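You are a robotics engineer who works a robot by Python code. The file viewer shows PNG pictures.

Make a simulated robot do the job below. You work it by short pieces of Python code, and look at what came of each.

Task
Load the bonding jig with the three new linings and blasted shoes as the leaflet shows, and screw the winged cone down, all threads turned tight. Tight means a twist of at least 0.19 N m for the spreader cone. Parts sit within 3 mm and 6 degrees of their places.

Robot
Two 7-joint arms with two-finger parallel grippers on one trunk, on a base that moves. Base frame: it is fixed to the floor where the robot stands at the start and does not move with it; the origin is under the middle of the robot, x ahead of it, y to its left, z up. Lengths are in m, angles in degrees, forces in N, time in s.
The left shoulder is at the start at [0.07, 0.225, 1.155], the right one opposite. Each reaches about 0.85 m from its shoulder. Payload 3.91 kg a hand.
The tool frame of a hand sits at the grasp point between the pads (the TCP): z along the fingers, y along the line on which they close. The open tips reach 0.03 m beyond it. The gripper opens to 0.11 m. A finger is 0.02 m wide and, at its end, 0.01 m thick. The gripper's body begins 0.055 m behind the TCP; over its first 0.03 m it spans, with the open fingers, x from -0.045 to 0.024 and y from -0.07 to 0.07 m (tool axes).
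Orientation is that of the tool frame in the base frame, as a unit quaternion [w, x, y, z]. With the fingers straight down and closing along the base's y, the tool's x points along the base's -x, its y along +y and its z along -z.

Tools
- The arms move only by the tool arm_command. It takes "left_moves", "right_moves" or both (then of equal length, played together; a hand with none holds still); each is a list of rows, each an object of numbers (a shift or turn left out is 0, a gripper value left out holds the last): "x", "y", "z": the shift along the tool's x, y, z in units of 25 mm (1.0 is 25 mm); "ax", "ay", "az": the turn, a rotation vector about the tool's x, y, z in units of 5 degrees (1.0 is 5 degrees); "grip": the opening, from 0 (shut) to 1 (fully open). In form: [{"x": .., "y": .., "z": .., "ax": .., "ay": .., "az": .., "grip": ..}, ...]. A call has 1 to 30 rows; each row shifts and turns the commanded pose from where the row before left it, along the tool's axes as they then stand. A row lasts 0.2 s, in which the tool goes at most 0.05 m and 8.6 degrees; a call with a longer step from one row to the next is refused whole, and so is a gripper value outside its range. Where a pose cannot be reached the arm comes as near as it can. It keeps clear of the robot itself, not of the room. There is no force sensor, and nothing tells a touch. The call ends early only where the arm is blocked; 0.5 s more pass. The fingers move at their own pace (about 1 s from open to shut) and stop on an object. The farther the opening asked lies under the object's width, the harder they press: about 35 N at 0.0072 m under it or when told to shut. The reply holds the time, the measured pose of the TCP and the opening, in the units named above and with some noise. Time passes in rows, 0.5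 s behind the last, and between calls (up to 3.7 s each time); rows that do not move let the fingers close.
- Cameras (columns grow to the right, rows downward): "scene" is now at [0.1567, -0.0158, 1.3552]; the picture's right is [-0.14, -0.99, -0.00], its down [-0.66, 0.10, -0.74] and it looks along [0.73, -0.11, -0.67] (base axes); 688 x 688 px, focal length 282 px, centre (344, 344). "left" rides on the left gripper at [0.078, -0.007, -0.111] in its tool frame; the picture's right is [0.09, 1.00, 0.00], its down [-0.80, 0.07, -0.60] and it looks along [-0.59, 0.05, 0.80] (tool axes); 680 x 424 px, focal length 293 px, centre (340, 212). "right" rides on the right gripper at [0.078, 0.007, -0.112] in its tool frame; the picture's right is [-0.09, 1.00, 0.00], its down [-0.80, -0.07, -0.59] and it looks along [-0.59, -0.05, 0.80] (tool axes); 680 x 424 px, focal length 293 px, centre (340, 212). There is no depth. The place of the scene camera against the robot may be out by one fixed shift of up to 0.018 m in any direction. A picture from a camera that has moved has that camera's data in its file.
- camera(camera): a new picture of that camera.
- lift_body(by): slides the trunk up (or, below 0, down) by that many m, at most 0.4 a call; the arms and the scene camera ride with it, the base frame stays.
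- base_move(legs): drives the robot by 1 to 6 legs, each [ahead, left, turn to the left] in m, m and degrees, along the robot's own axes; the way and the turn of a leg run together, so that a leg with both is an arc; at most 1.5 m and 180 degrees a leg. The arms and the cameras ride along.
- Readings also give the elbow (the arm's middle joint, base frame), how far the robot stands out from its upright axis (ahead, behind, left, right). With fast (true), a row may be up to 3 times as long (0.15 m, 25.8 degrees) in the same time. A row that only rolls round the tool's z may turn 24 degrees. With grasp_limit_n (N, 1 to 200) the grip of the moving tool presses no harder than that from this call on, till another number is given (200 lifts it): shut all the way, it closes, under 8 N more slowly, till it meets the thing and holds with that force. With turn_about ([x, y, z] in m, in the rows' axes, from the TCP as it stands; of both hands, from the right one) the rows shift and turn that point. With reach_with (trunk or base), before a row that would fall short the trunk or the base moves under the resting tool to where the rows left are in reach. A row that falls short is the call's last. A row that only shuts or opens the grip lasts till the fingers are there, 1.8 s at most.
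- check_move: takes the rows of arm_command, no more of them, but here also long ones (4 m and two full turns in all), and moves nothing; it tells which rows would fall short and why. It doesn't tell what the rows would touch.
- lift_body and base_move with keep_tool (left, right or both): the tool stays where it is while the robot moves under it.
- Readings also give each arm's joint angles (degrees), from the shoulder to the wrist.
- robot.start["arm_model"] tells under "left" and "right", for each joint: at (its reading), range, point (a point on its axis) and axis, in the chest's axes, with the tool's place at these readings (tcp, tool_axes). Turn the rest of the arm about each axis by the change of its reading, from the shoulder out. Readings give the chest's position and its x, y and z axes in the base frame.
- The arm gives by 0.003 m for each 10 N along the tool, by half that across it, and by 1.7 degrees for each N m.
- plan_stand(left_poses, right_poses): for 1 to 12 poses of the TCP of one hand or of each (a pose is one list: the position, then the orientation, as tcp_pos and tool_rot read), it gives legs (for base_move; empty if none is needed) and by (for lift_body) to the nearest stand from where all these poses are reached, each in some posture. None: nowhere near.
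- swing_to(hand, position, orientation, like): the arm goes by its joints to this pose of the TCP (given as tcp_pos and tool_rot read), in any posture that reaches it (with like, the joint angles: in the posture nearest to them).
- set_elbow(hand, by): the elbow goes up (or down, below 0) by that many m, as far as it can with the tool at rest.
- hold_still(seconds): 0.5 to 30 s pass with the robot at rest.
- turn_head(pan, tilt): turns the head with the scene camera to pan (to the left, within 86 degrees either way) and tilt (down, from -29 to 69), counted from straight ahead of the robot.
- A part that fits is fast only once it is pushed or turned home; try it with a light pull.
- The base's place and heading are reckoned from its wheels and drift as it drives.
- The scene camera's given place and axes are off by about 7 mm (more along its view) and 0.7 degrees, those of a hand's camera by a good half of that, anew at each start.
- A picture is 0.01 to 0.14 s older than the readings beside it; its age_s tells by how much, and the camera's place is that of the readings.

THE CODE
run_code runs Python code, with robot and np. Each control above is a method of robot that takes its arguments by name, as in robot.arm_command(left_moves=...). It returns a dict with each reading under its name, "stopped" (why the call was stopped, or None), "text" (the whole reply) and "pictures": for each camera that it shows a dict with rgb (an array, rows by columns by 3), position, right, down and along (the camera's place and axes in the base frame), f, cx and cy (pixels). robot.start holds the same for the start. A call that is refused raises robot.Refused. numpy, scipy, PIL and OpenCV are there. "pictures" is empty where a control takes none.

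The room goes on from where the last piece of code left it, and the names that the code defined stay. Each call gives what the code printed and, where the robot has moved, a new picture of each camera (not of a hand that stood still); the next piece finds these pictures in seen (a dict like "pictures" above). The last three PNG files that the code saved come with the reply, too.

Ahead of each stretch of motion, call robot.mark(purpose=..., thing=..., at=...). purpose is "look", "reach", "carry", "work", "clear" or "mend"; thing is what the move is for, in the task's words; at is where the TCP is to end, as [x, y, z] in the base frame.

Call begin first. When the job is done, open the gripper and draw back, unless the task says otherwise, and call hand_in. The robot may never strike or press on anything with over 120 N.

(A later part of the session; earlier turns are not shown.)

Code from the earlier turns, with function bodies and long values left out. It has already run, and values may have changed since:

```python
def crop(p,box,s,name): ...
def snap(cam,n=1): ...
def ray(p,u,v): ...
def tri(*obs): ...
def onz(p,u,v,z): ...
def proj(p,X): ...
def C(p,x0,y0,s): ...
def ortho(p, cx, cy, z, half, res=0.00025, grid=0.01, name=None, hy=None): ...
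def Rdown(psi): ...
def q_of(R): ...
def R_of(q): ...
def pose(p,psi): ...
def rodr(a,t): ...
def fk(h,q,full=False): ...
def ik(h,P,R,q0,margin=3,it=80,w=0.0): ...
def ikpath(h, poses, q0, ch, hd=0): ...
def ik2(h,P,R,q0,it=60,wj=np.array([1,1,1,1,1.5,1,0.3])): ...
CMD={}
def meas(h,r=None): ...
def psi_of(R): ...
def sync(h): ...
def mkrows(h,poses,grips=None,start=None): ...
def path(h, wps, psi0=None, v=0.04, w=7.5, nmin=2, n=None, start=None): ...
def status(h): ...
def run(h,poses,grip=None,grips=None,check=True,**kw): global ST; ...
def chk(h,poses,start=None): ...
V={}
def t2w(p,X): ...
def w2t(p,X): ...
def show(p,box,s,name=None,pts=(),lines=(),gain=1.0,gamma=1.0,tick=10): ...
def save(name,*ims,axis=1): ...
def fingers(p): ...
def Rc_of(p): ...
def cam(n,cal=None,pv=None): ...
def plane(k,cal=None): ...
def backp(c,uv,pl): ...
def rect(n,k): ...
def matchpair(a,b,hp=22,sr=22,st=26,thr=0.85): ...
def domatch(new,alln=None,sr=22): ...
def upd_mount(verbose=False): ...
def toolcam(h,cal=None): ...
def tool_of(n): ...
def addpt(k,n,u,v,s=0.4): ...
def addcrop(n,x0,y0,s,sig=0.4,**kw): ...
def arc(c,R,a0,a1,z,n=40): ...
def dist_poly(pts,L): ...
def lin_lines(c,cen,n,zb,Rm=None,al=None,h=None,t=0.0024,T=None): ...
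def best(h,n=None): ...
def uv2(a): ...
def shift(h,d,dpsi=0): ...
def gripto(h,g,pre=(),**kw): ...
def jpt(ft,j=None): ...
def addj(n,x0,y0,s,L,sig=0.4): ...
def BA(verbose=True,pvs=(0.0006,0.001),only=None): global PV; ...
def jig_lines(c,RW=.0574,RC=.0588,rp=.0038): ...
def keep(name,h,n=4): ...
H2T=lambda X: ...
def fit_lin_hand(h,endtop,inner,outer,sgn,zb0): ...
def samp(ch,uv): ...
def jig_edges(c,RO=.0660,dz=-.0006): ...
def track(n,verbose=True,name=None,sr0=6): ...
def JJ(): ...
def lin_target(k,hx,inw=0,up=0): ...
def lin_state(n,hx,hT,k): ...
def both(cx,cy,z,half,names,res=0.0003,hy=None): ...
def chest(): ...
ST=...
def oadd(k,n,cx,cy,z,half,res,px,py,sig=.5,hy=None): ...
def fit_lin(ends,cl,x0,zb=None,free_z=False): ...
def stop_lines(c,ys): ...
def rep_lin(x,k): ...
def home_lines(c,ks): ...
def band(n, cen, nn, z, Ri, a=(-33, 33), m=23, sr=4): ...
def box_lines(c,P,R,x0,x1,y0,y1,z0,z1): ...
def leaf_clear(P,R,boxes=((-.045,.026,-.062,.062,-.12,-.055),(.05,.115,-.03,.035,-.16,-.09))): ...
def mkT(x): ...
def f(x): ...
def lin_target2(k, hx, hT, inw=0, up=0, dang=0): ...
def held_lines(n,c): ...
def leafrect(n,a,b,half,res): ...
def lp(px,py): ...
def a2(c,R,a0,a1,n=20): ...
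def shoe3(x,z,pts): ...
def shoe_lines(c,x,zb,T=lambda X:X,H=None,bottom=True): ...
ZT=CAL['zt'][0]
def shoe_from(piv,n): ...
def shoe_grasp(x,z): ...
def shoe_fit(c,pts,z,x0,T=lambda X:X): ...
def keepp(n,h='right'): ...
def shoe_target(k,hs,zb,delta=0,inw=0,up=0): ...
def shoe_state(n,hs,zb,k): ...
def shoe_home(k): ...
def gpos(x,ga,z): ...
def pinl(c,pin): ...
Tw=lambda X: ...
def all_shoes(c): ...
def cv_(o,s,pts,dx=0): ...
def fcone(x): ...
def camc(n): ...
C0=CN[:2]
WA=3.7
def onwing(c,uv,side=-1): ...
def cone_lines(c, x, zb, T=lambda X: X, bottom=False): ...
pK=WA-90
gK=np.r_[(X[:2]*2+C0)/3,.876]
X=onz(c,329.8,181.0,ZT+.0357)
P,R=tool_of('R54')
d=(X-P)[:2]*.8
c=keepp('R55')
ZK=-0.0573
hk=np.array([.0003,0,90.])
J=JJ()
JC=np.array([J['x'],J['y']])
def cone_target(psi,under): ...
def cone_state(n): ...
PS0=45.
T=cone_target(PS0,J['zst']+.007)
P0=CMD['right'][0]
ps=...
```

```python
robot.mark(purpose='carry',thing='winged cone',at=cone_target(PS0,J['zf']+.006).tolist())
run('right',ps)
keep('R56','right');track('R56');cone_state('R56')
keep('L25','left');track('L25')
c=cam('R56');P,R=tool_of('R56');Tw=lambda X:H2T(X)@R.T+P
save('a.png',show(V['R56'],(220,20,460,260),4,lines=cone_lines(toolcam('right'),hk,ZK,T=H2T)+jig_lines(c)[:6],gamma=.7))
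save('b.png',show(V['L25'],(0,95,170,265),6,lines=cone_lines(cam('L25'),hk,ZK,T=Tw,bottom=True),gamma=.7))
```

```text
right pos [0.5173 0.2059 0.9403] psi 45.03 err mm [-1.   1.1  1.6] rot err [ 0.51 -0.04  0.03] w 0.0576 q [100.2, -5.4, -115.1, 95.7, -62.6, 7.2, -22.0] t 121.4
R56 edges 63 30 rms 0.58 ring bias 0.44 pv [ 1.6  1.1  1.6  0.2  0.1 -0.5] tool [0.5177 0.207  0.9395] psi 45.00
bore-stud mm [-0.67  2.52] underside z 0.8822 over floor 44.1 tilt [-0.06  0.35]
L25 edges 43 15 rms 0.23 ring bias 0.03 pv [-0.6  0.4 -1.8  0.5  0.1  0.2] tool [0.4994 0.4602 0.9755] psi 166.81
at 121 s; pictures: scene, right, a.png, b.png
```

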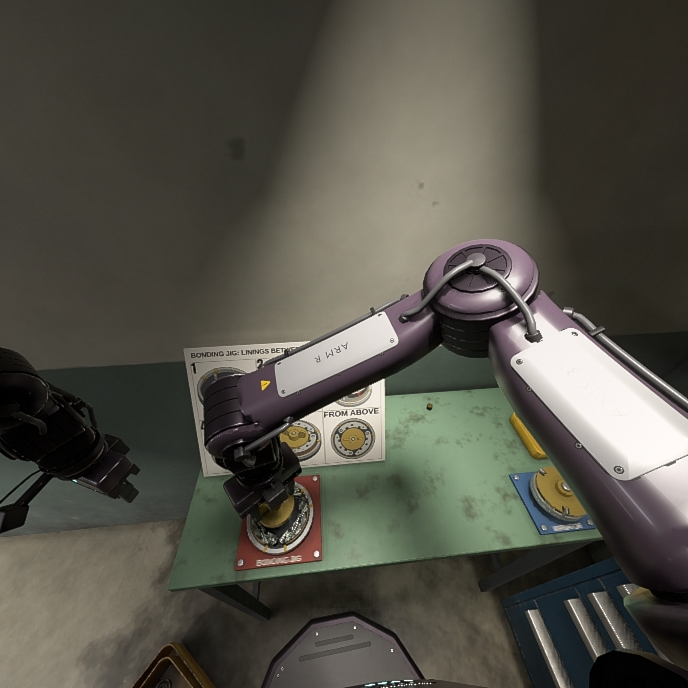

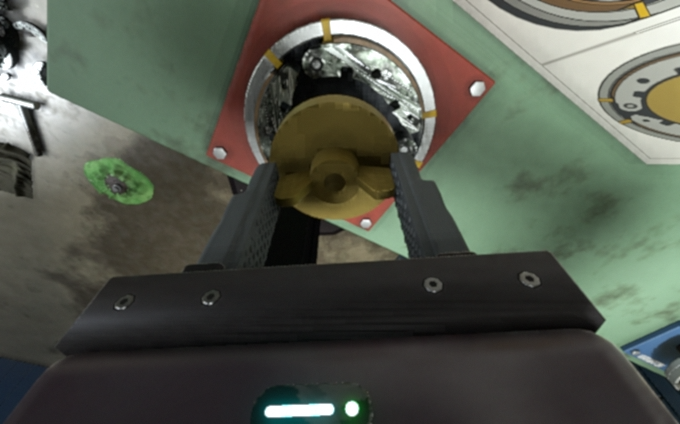

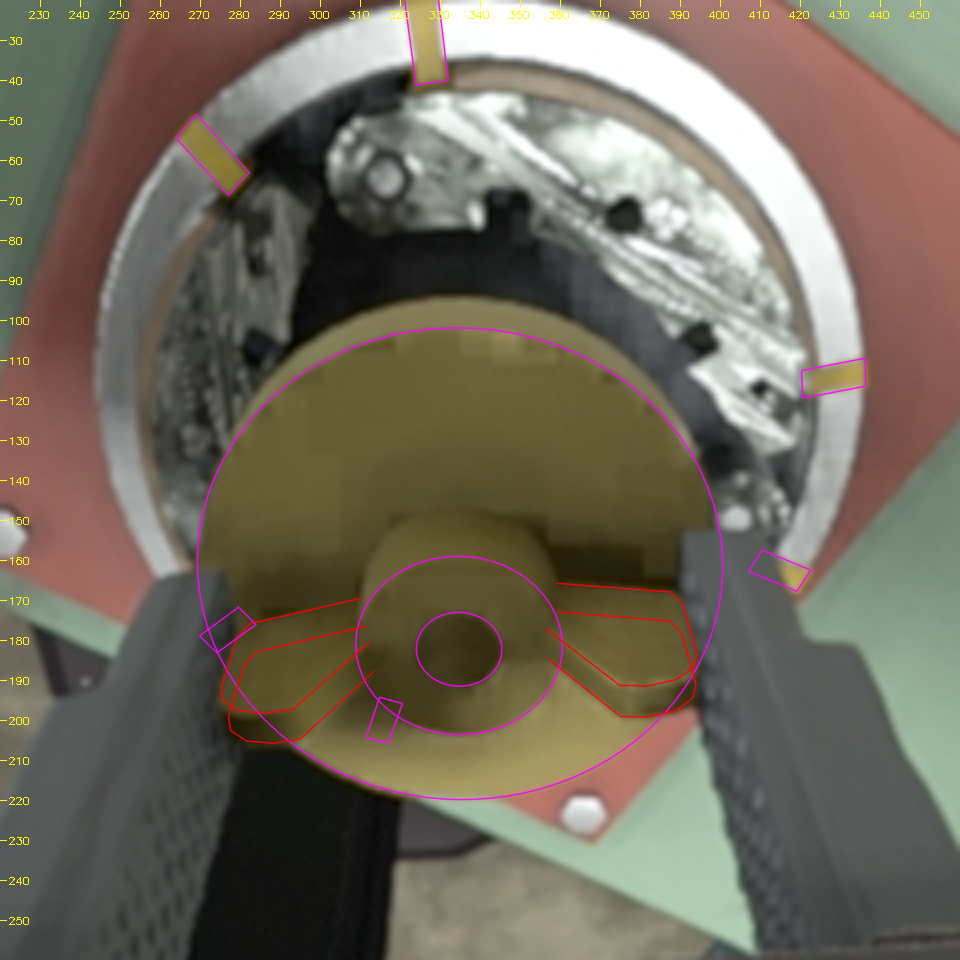

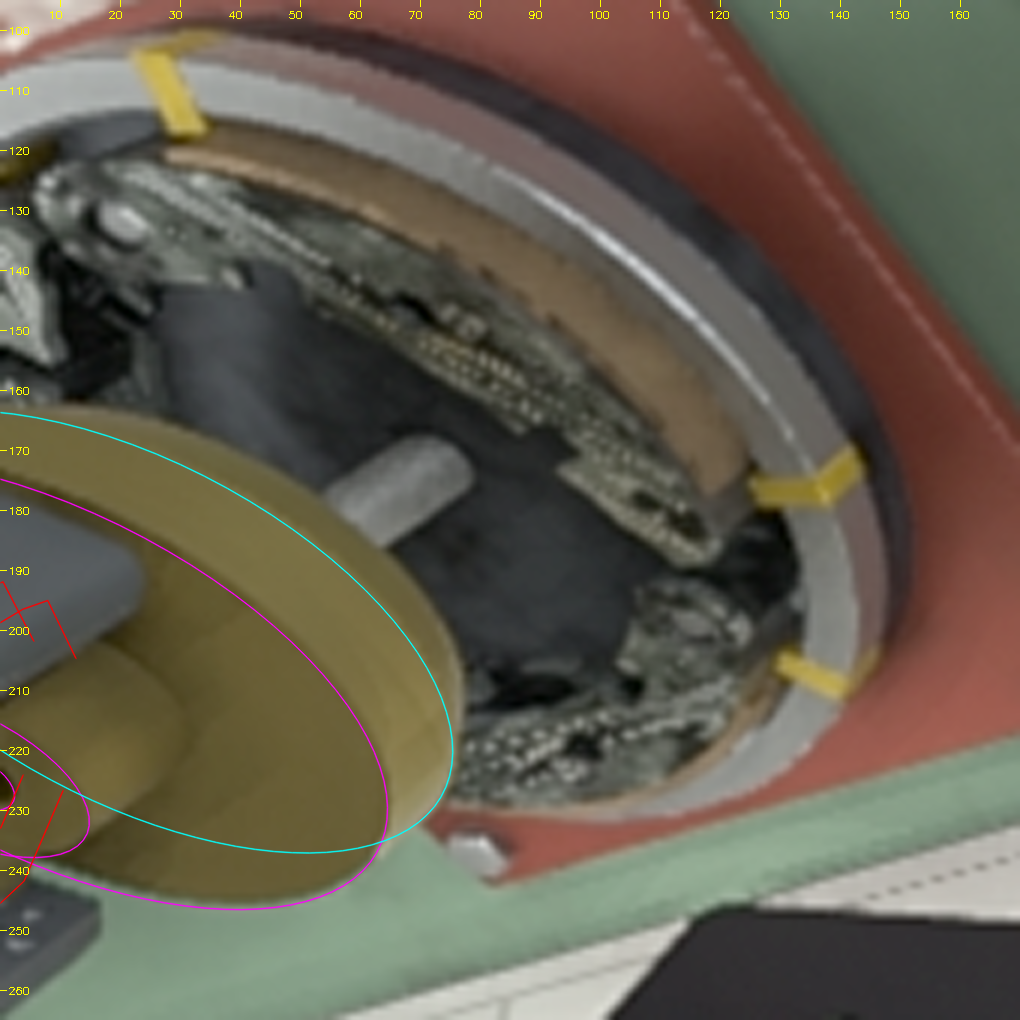

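```python
CMD['right']=tool_of('R56');P0=CMD['right'][0]
T=P0+[.0003,-.0019,-.0053]
run('right',[(T+[0,0,.003],Rdown(PS0)),(T,Rdown(PS0))])
keep('R57','right');track('R57');cone_state('R57')
keep('L26','left');track('L26')
c=cam('R57');P,R=tool_of('R57');Tw=lambda X:H2T(X)@R.T+P
save('a.png',show(V['R57'],(220,10,460,250),4,lines=cone_lines(toolcam('right'),hk,ZK,T=H2T)+jig_lines(c),gamma=.7))
save('b.png',show(V['L26'],(0,95,170,265),6,lines=cone_lines(cam('L26'),hk,ZK,T=Tw,bottom=True),gamma=.7))
```

```text
right pos [0.5181 0.2024 0.9346] psi 45.18 err mm [ 0.1 -2.7  0.4] rot err [-0.36 -0.03  0.18] w 0.0576 q [99.8, -5.4, -115.8, 95.5, -62.7, 7.1, -22.3] t 123.0
R57 edges 59 30 rms 0.56 ring bias 0.38 pv [ 0.   0.4 -0.4  0.1  0.3 -0.2] tool [0.5181 0.2025 0.9347] psi 45.06
bore-stud mm [-0.25 -2.67] underside z 0.8774 over floor 39.3 tilt [-0.01 -0.37]
L26 edges 43 16 rms 0.46 ring bias 0.38 pv [-0.2 -0.9 -1.  -0.1  0.8  3.3] tool [0.4989 0.4607 0.9757] psi 166.88
at 123 s; pictures: scene, right, a.png, b.png
```

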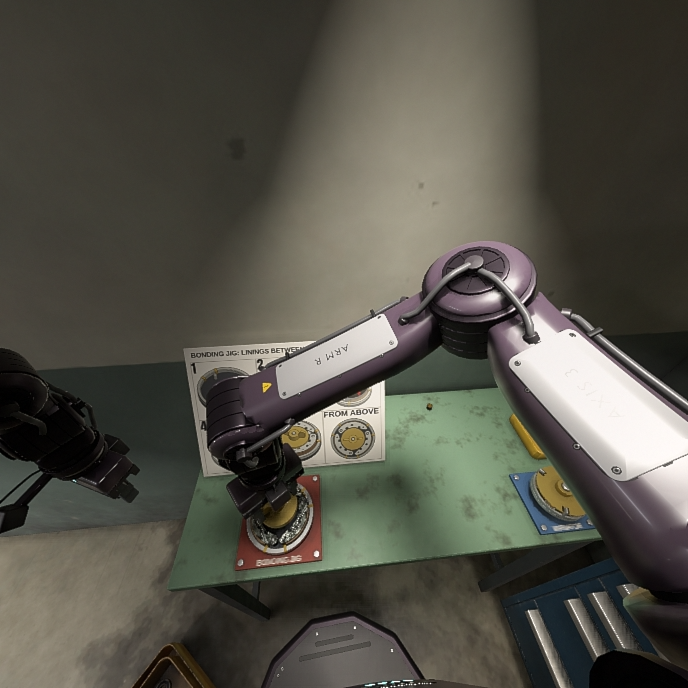

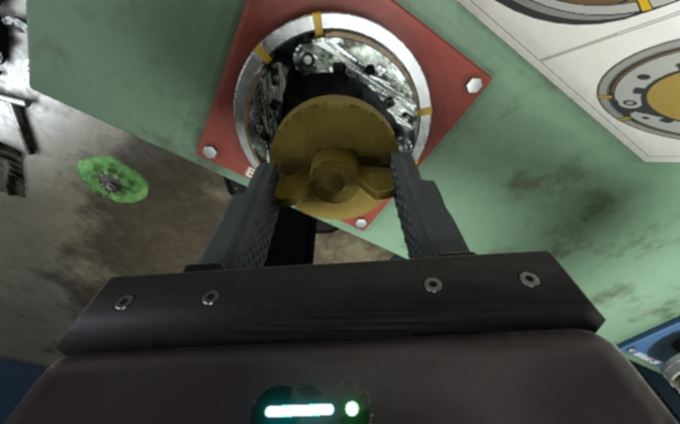

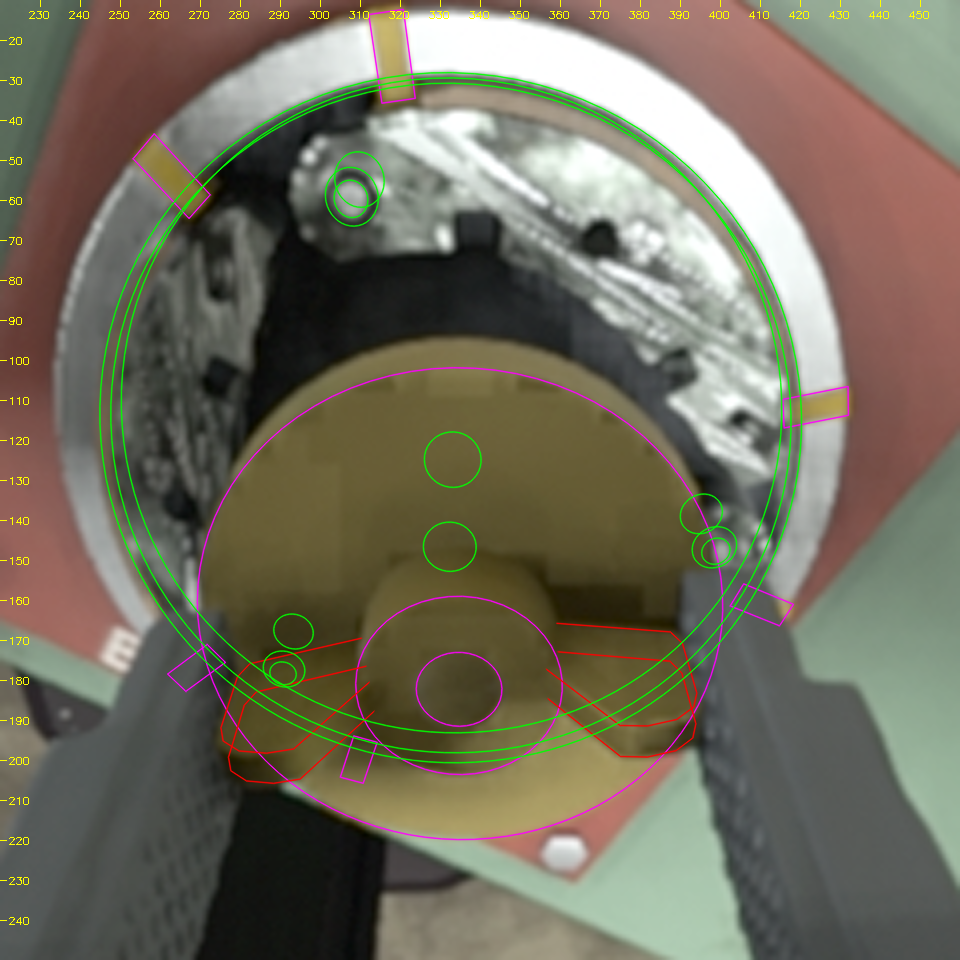

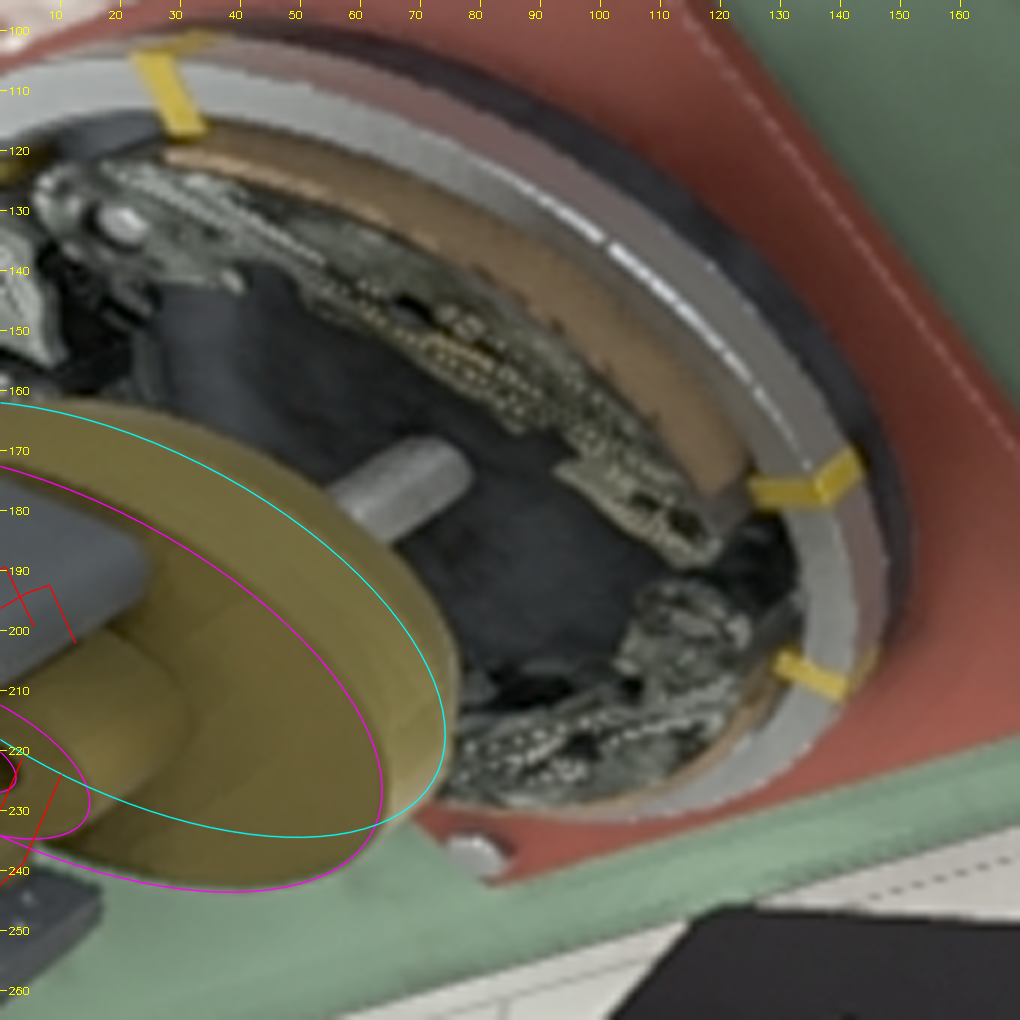

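```python
keep('R58','right');track('R58');B=cone_state('R58');status('right')
```

```text
R58 edges 59 30 rms 0.56 ring bias 0.35 pv [ 0.   0.4 -0.4  0.2  0.3 -0.3] tool [0.5181 0.2025 0.9347] psi 45.05
bore-stud mm [-0.25 -2.65] underside z 0.8774 over floor 39.3 tilt [-0.01 -0.37]
right pos [0.5181 0.2024 0.9346] psi 45.18 err mm [ 0.1 -2.7  0.4] rot err [-0.36 -0.03  0.18] w 0.0576 q [99.8, -5.4, -115.8, 95.5, -62.7, 7.1, -22.3] t 123.0
at 123 s; pictures: none, as the robot has not moved
```

```python
CMD['right']=tool_of('R58');P0=CMD['right'][0]
T=P0+[.0002,.0019,-.001]
run('right',[(T,Rdown(PS0))])
keep('R59','right');track('R59');B=cone_state('R59')
```

```text
right pos [0.5172 0.2045 0.9332] psi 45.13 err mm [-1.1  0.1 -0.5] rot err [ 0.07 -0.47  0.13] w 0.0576 q [99.6, -5.5, -116.0, 95.7, -62.3, 6.3, -22.1] t 123.5
R59 edges 62 30 rms 0.59 ring bias 0.15 pv [ 0.3  0.9 -0.6  0.2 -0.  -0.2] tool [0.5177 0.2038 0.9321] psi 45.07
bore-stud mm [-0.32 -0.94] underside z 0.8748 over floor 36.7 tilt [0.31 0.08]
at 124 s; pictures: scene
```

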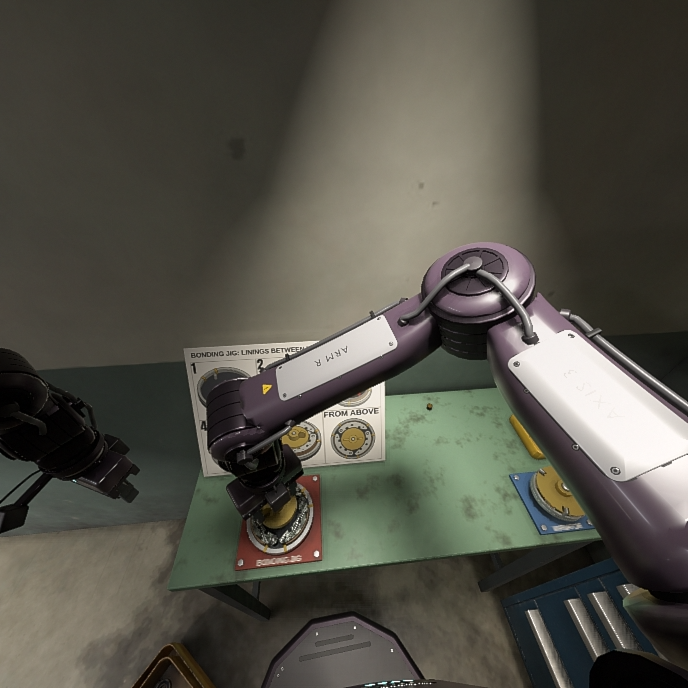

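```python
ps=[shift('right',[.0002,.0006,-.0008]),shift('right',[.0002,.0006,-.004]),shift('right',[.0002,.0006,-.008])]
run('right',ps)
keep('R60','right');track('R60');B=cone_state('R60')
save('a.png',show(V['R60'],(220,10,460,250),4,lines=cone_lines(toolcam('right'),hk,ZK,T=H2T),gamma=.7))
```

```text
right pos [0.5176 0.2052 0.9245] psi 45.18 err mm [-0.9  0.2 -1.2] rot err [ 0.03 -0.36  0.18] w 0.0576 q [98.6, -6.2, -116.7, 94.6, -61.8, 5.8, -22.4] t 124.4
R60 edges 72 38 rms 0.57 ring bias 0.11 pv [ 0.4 -0.1 -0.4 -0.   0.2 -0.9] tool [0.5176 0.2053 0.924 ] psi 45.07
bore-stud mm [-0.37  0.69] underside z 0.8667 over floor 28.6 tilt [0.36 0.12]
at 124 s; pictures: scene, right, a.png
```

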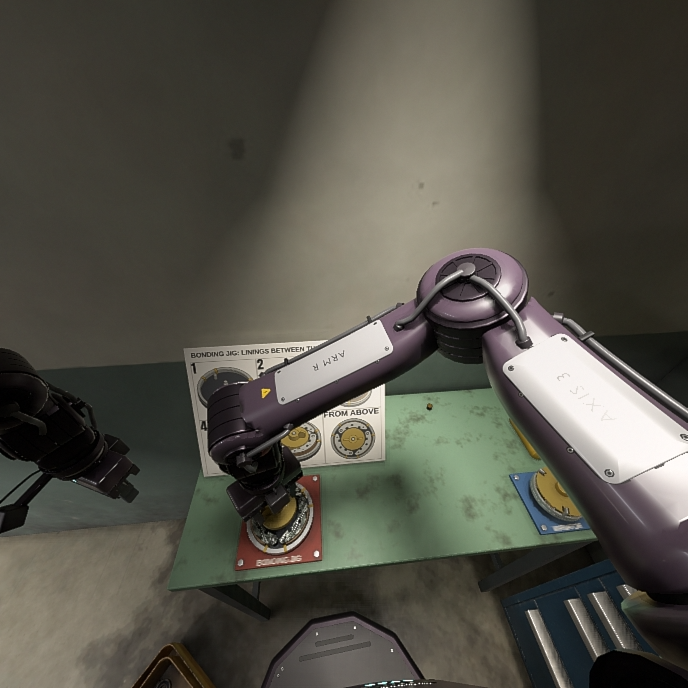

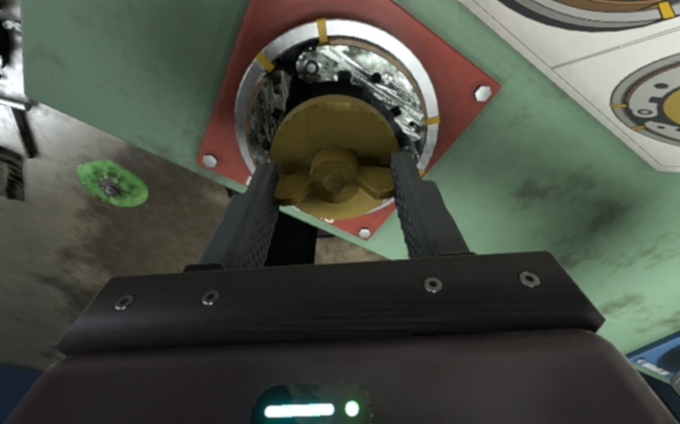

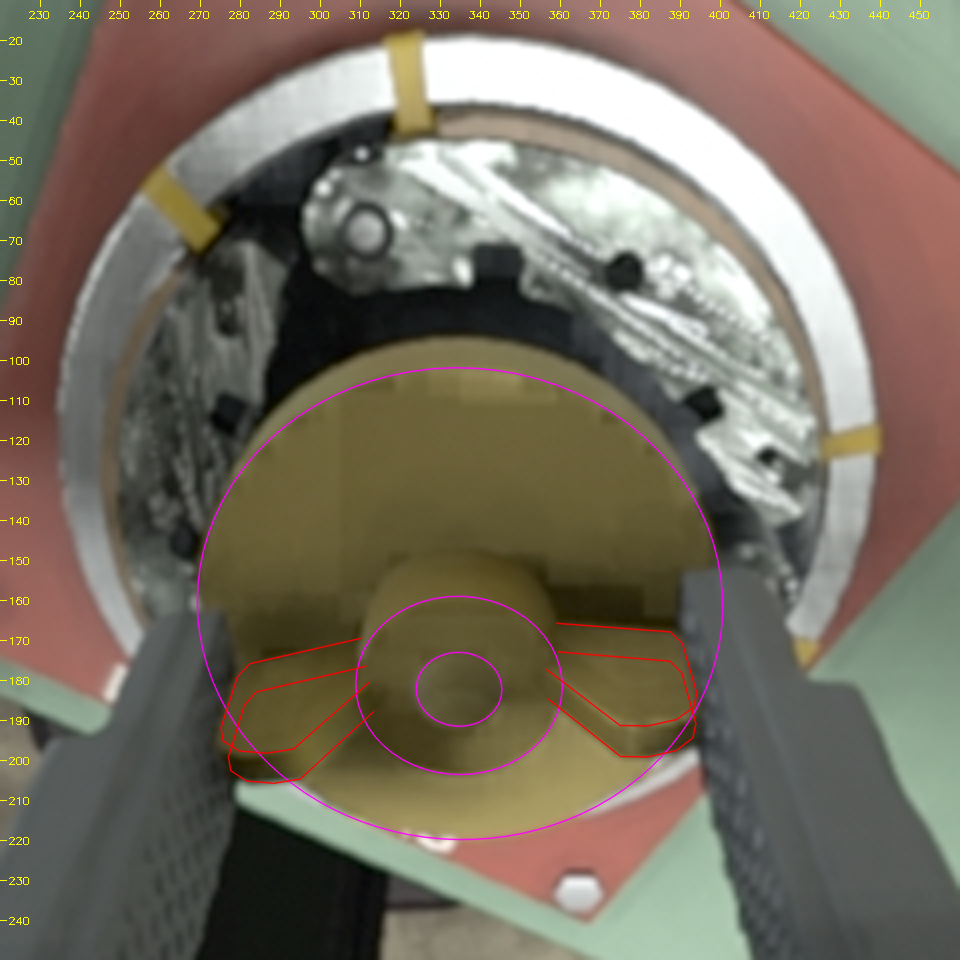

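```python
nv=61
for dz in (.010,.009):
    run('right',[shift('right',[0,0,-dz*t]) for t in (.3,.7,1)])
    n='R%d'%nv;nv+=1
    keep(n,'right');track(n);B=cone_state(n)
    lag=tool_of(n)[0][2]-CMD['right'][0][2];print('lag mm',lag*1000)
    if lag>.0003:break
save('a.png',show(V[n],(200,10,470,260),4,lines=cone_lines(toolcam('right'),hk,ZK,T=H2T),gamma=.7))
```

```text
right pos [0.5179 0.2054 0.9153] psi 45.18 err mm [-0.6  0.4 -0.4] rot err [ 0.03 -0.36  0.18] w 0.0576 q [97.5, -6.6, -117.6, 93.5, -61.2, 5.2, -22.9] t 125.3
R61 edges 80 41 rms 0.43 ring bias 0.18 pv [-0.1  0.5  0.1  0.2  0.2 -0.8] tool [0.5185 0.2056 0.9149] psi 45.06
bore-stud mm [0.56 0.89] underside z 0.8576 over floor 19.6 tilt [0.36 0.04]
lag mm -0.7584148175895367
right pos [0.5179 0.2072 0.9053] psi 45.28 err mm [-0.6  2.2 -1.4] rot err [ 0.09 -0.21  0.28] w 0.0576 q [96.4, -7.0, -118.5, 92.5, -60.4, 4.6, -23.5] t 126.2
R62 edges 76 41 rms 0.42 ring bias 0.08 pv [-0.3  0.1  0.5 -0.   0.  -0.7] tool [0.5188 0.2055 0.9054] psi 45.08
bore-stud mm [0.6 0.8] underside z 0.8481 over floor 10.0 tilt [0.17 0.06]
lag mm -1.3201879999564792
at 126 s; pictures: scene, right, a.png
```

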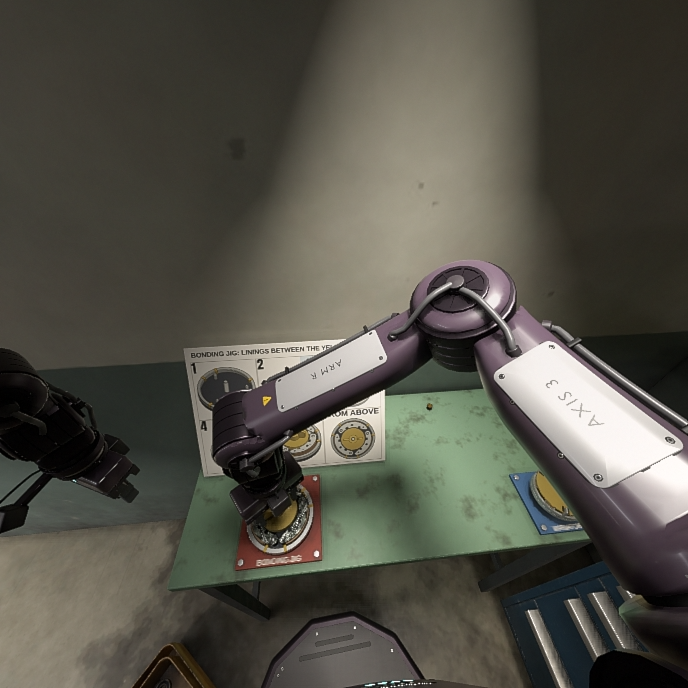

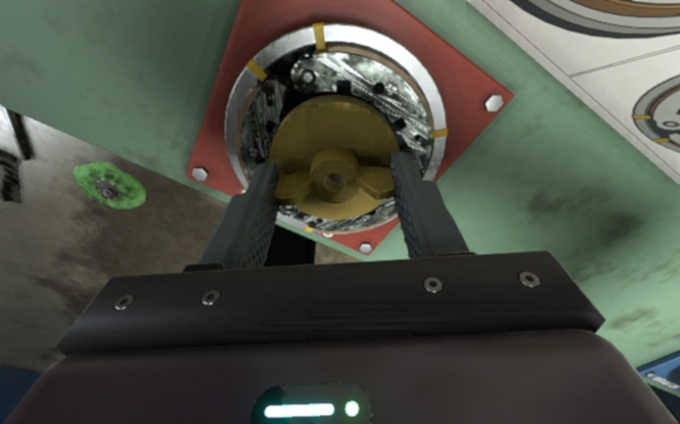

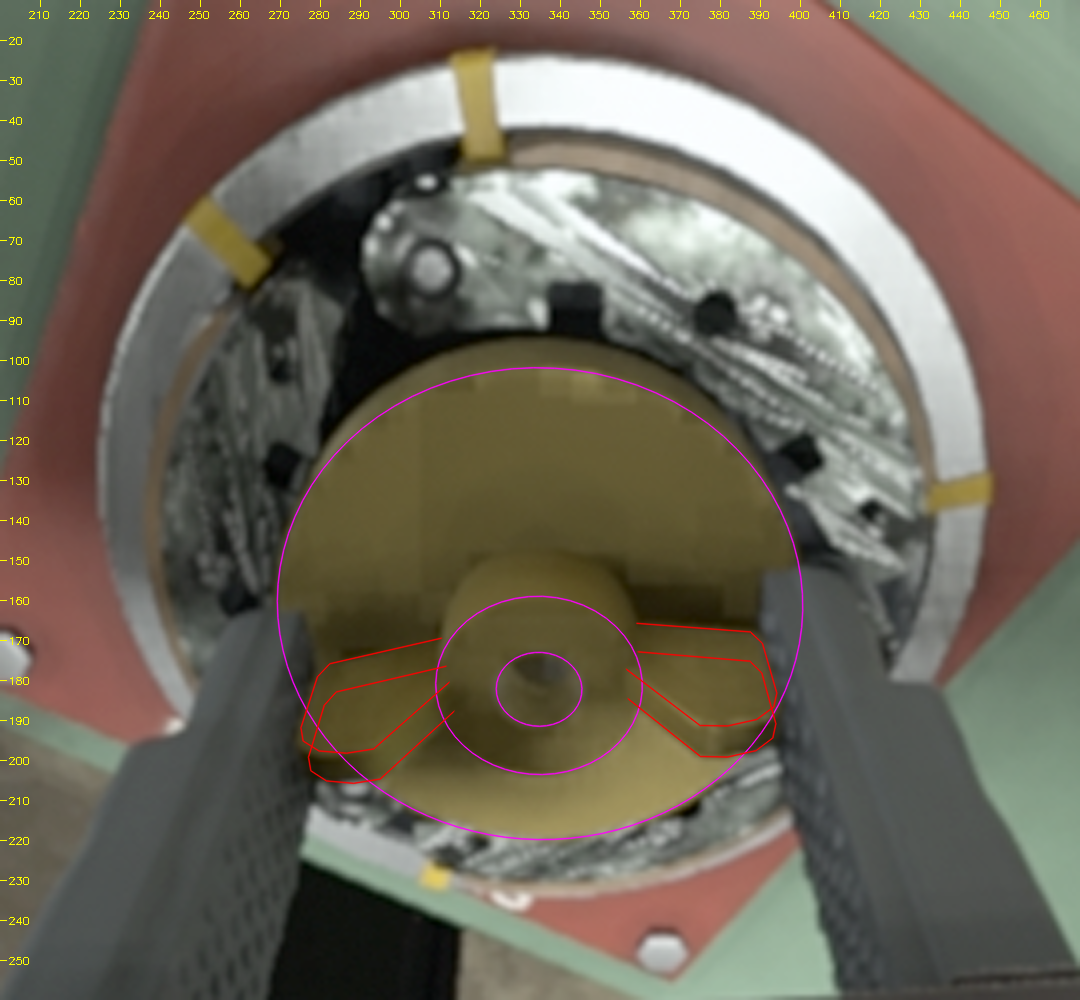

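```python
run('right',[shift('right',np.array([-.0004,-.0006,-.007])*t) for t in (.35,.7,1)])
n='R%d'%nv;nv+=1
keep(n,'right');track(n);B=cone_state(n)
lag=tool_of(n)[0][2]-CMD['right'][0][2];print('lag mm',lag*1000)
save('a.png',show(V[n],(200,10,470,260),4,lines=cone_lines(toolcam('right'),hk,ZK,T=H2T),gamma=.7))
```

```text
right pos [0.5177 0.2053 0.9009] psi 45.18 err mm [-0.4  0.9  1.2] rot err [ 0.03 -0.36  0.18] w 0.0576 q [95.8, -7.2, -119.0, 92.2, -60.1, 4.1, -23.6] t 127.0
R63 edges 75 41 rms 0.39 ring bias -0.04 pv [ 1.2  0.3  0.7  0.   0.1 -1. ] tool [0.5185 0.2048 0.9004] psi 45.00
bore-stud mm [0.5  0.09] underside z 0.8431 over floor 5.0 tilt [0.32 0.12]
lag mm 0.7288149845702252
at 127 s; pictures: scene, right, a.png
```

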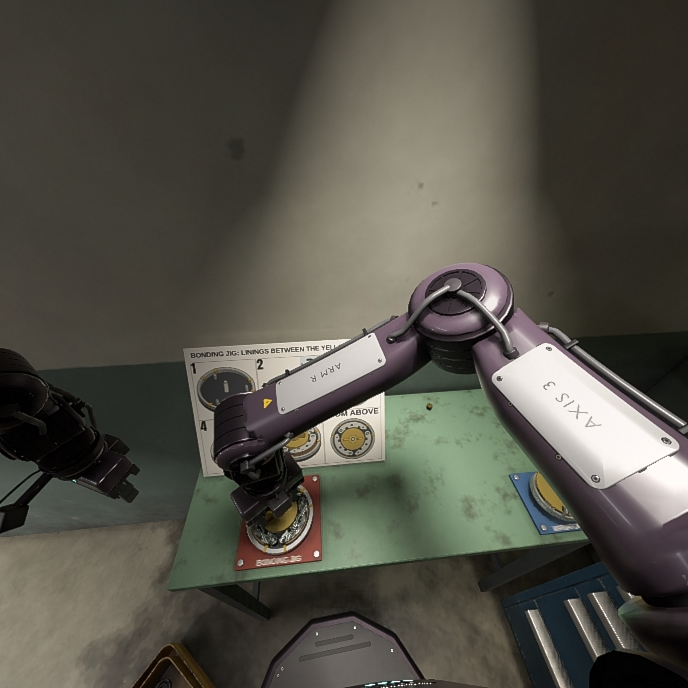

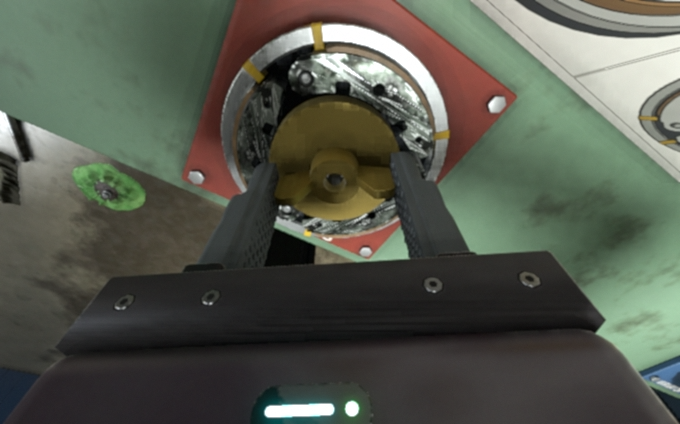

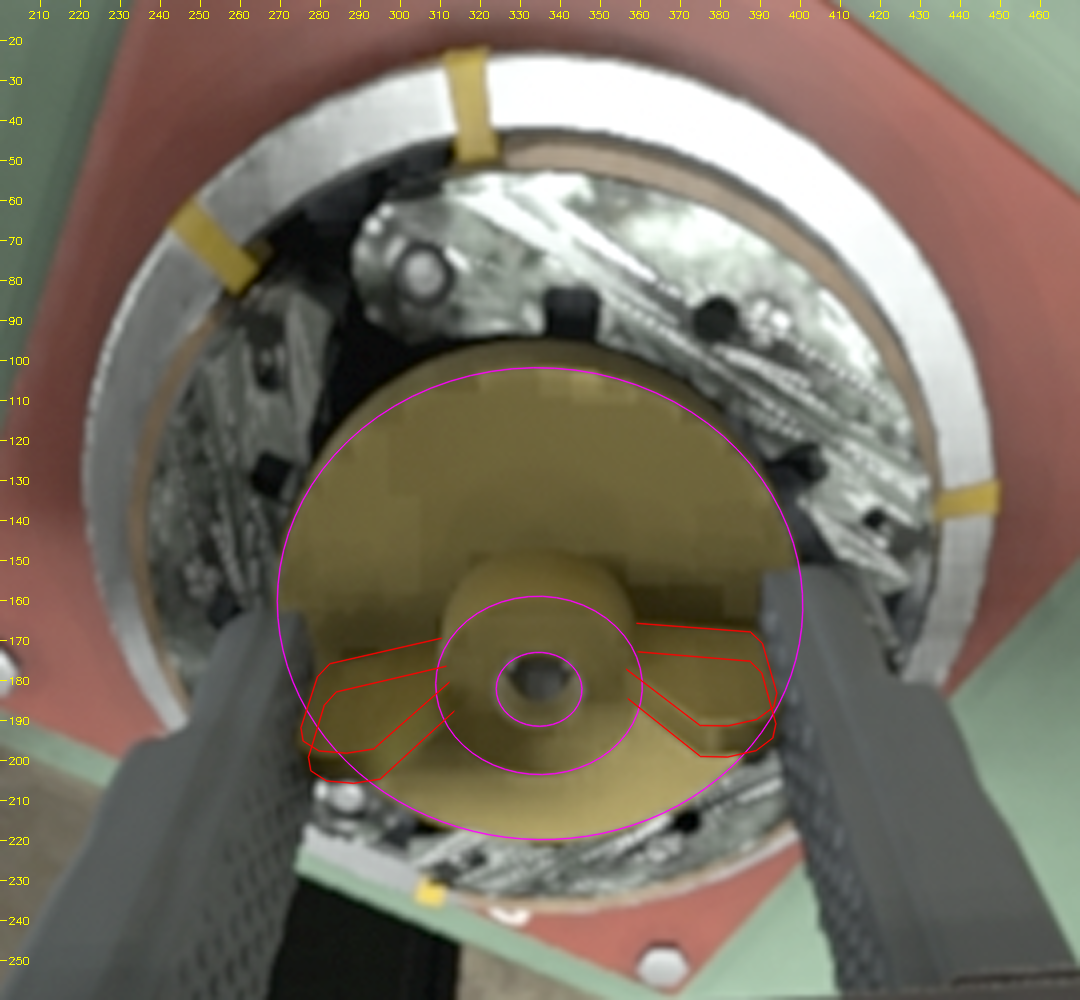

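```python
def roll(degs,grips=None,h='right',**kw):
    global ST
    rows=[]
    for i,d in enumerate(degs):
        r={'az':float(d)/5}
        if grips is not None and grips[i] is not None:r['grip']=float(grips[i])
        rows.append(r)
    ST=robot.arm_command(**{h+'_moves':rows},**kw)
    P,R=CMD[h];CMD[h]=(P,R@rodr([0,0,1],np.radians(sum(degs))))
    if ST['stopped']:print('STOPPED',ST['stopped'])
    status(h)
def look(save_as='a.png'):
    global nv
    n='R%d'%nv;nv+=1
    keep(n,'right');track(n);cone_state(n)
    P,R=tool_of(n);print(n,'lag z mm %.1f'%((P[2]-CMD['right'][0][2])*1000),'psi cmd %.2f meas %.2f'%(psi_of(CMD['right'][1]),psi_of(R)))
    if save_as:save(save_as,show(V[n],(200,10,470,260),4,lines=cone_lines(toolcam('right'),hk,ZK,T=H2T),gamma=.7))
    return n
robot.mark(purpose='work',thing='winged cone',at=cone_target(-135,J['zf']+.004).tolist())
roll([10,18,22,22,22,22,22,18,14,10],grasp_limit_n=18)
n=look()
```

```text
right pos [0.5175 0.2054 0.9012] psi -135.08 err mm [-0.6  1.   1.5] rot err [ 0.13 -0.32 -0.08] w 0.0578 q [82.9, -1.9, -105.6, 89.0, -74.3, -7.2, 148.3] t 129.4
R64 edges 78 34 rms 0.54 ring bias 0.01 pv [ 0.3  0.3  1.3  0.4 -0.8  0.4] tool [0.5183 0.205  0.8998] psi -134.99
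bore-stud mm [-0.29 -0.07] underside z 0.8425 over floor 4.5 tilt [0.15 0.1 ]
R64 lag z mm 0.1 psi cmd -135.00 meas -134.99
at 129 s; pictures: scene, right, a.png
```

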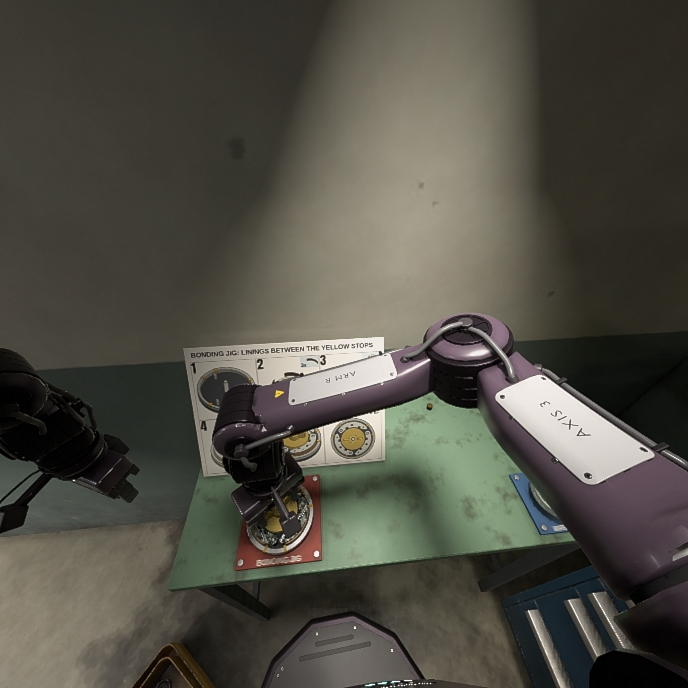

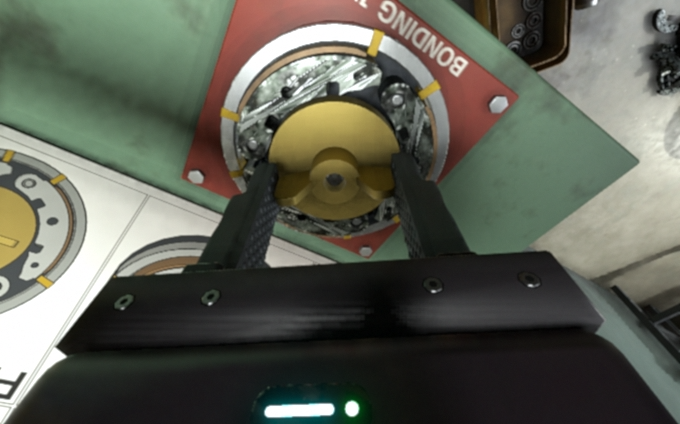

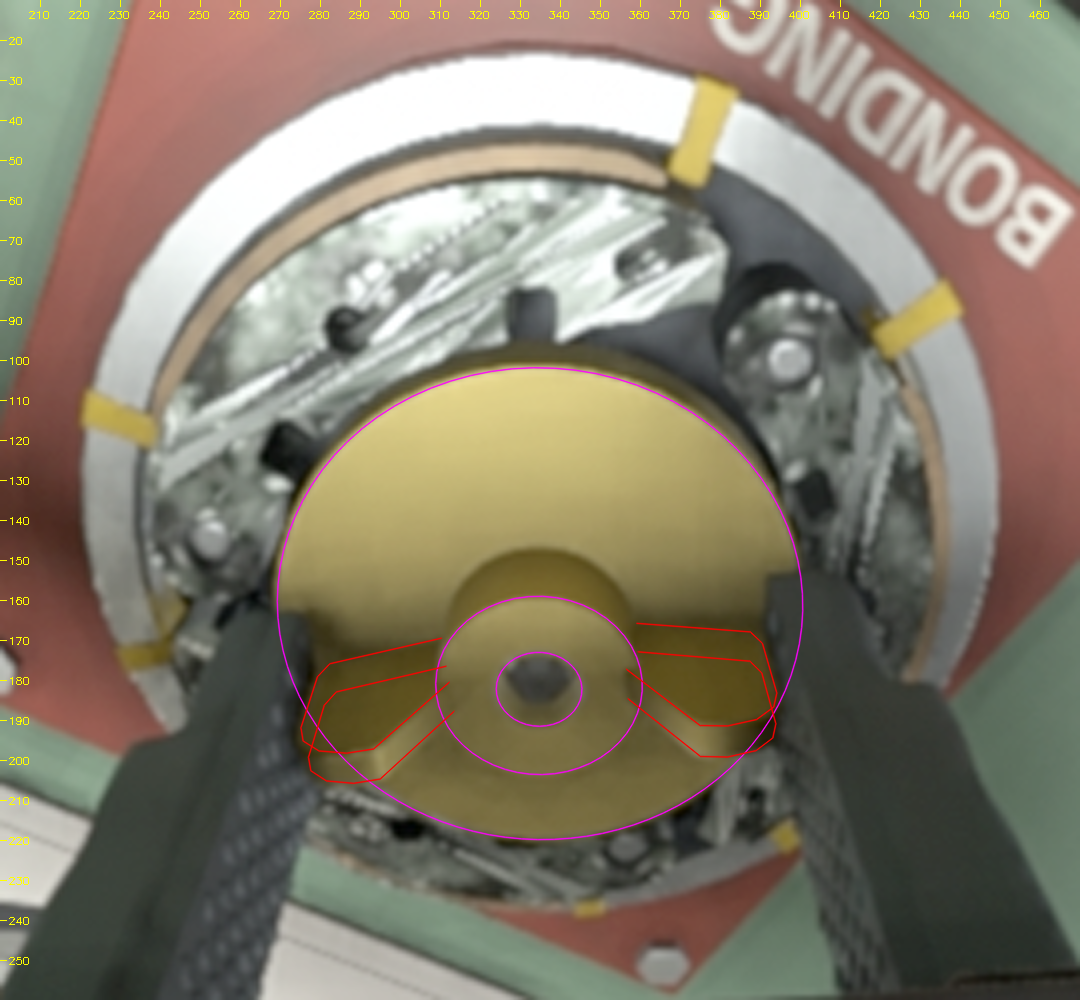

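```python
keep('L27','left');track('L27')
BACK=[-12,-21,-23,-23,-23,-23,-23,-20,-12];print(sum(BACK))
roll([0]+BACK,grips=[0.65]+[None]*9)
n=look()
keep('L28','left');track('L28')
save('b.png',show(V['L27'],(0,95,170,265),4,gamma=.7),show(V['L28'],(0,95,170,265),4,gamma=.7))
```

```text
L27 edges 40 16 rms 0.24 ring bias 0.01 pv [-0.1 -0.8 -0.6  0.1  0.1 -0.1] tool [0.499  0.4608 0.976 ] psi 166.70
-180
right pos [0.5169 0.2054 0.8994] psi 45.43 err mm [-1.2  1.  -0.3] rot err [-0.06 -0.15  0.43] w 0.0715 q [101.6, -10.4, -124.7, 93.6, -52.8, 8.9, -19.5] t 132.3
R65 edges 75 40 rms 0.43 ring bias -0.01 pv [ 0.7  0.1  0.5 -0.2  0.2 -1.8] tool [0.5178 0.2043 0.8979] psi 45.34
bore-stud mm [-0.4  -0.66] underside z 0.8406 over floor 2.6 tilt [ 0.15 -0.22]
R65 lag z mm -1.8 psi cmd 45.00 meas 45.34
L28 edges 40 16 rms 0.23 ring bias 0.06 pv [-0.  -0.8 -0.7  0.1  0.4  0.1] tool [0.4989 0.461  0.9758] psi 166.70
at 132 s; pictures: scene, right, a.png, b.png
```

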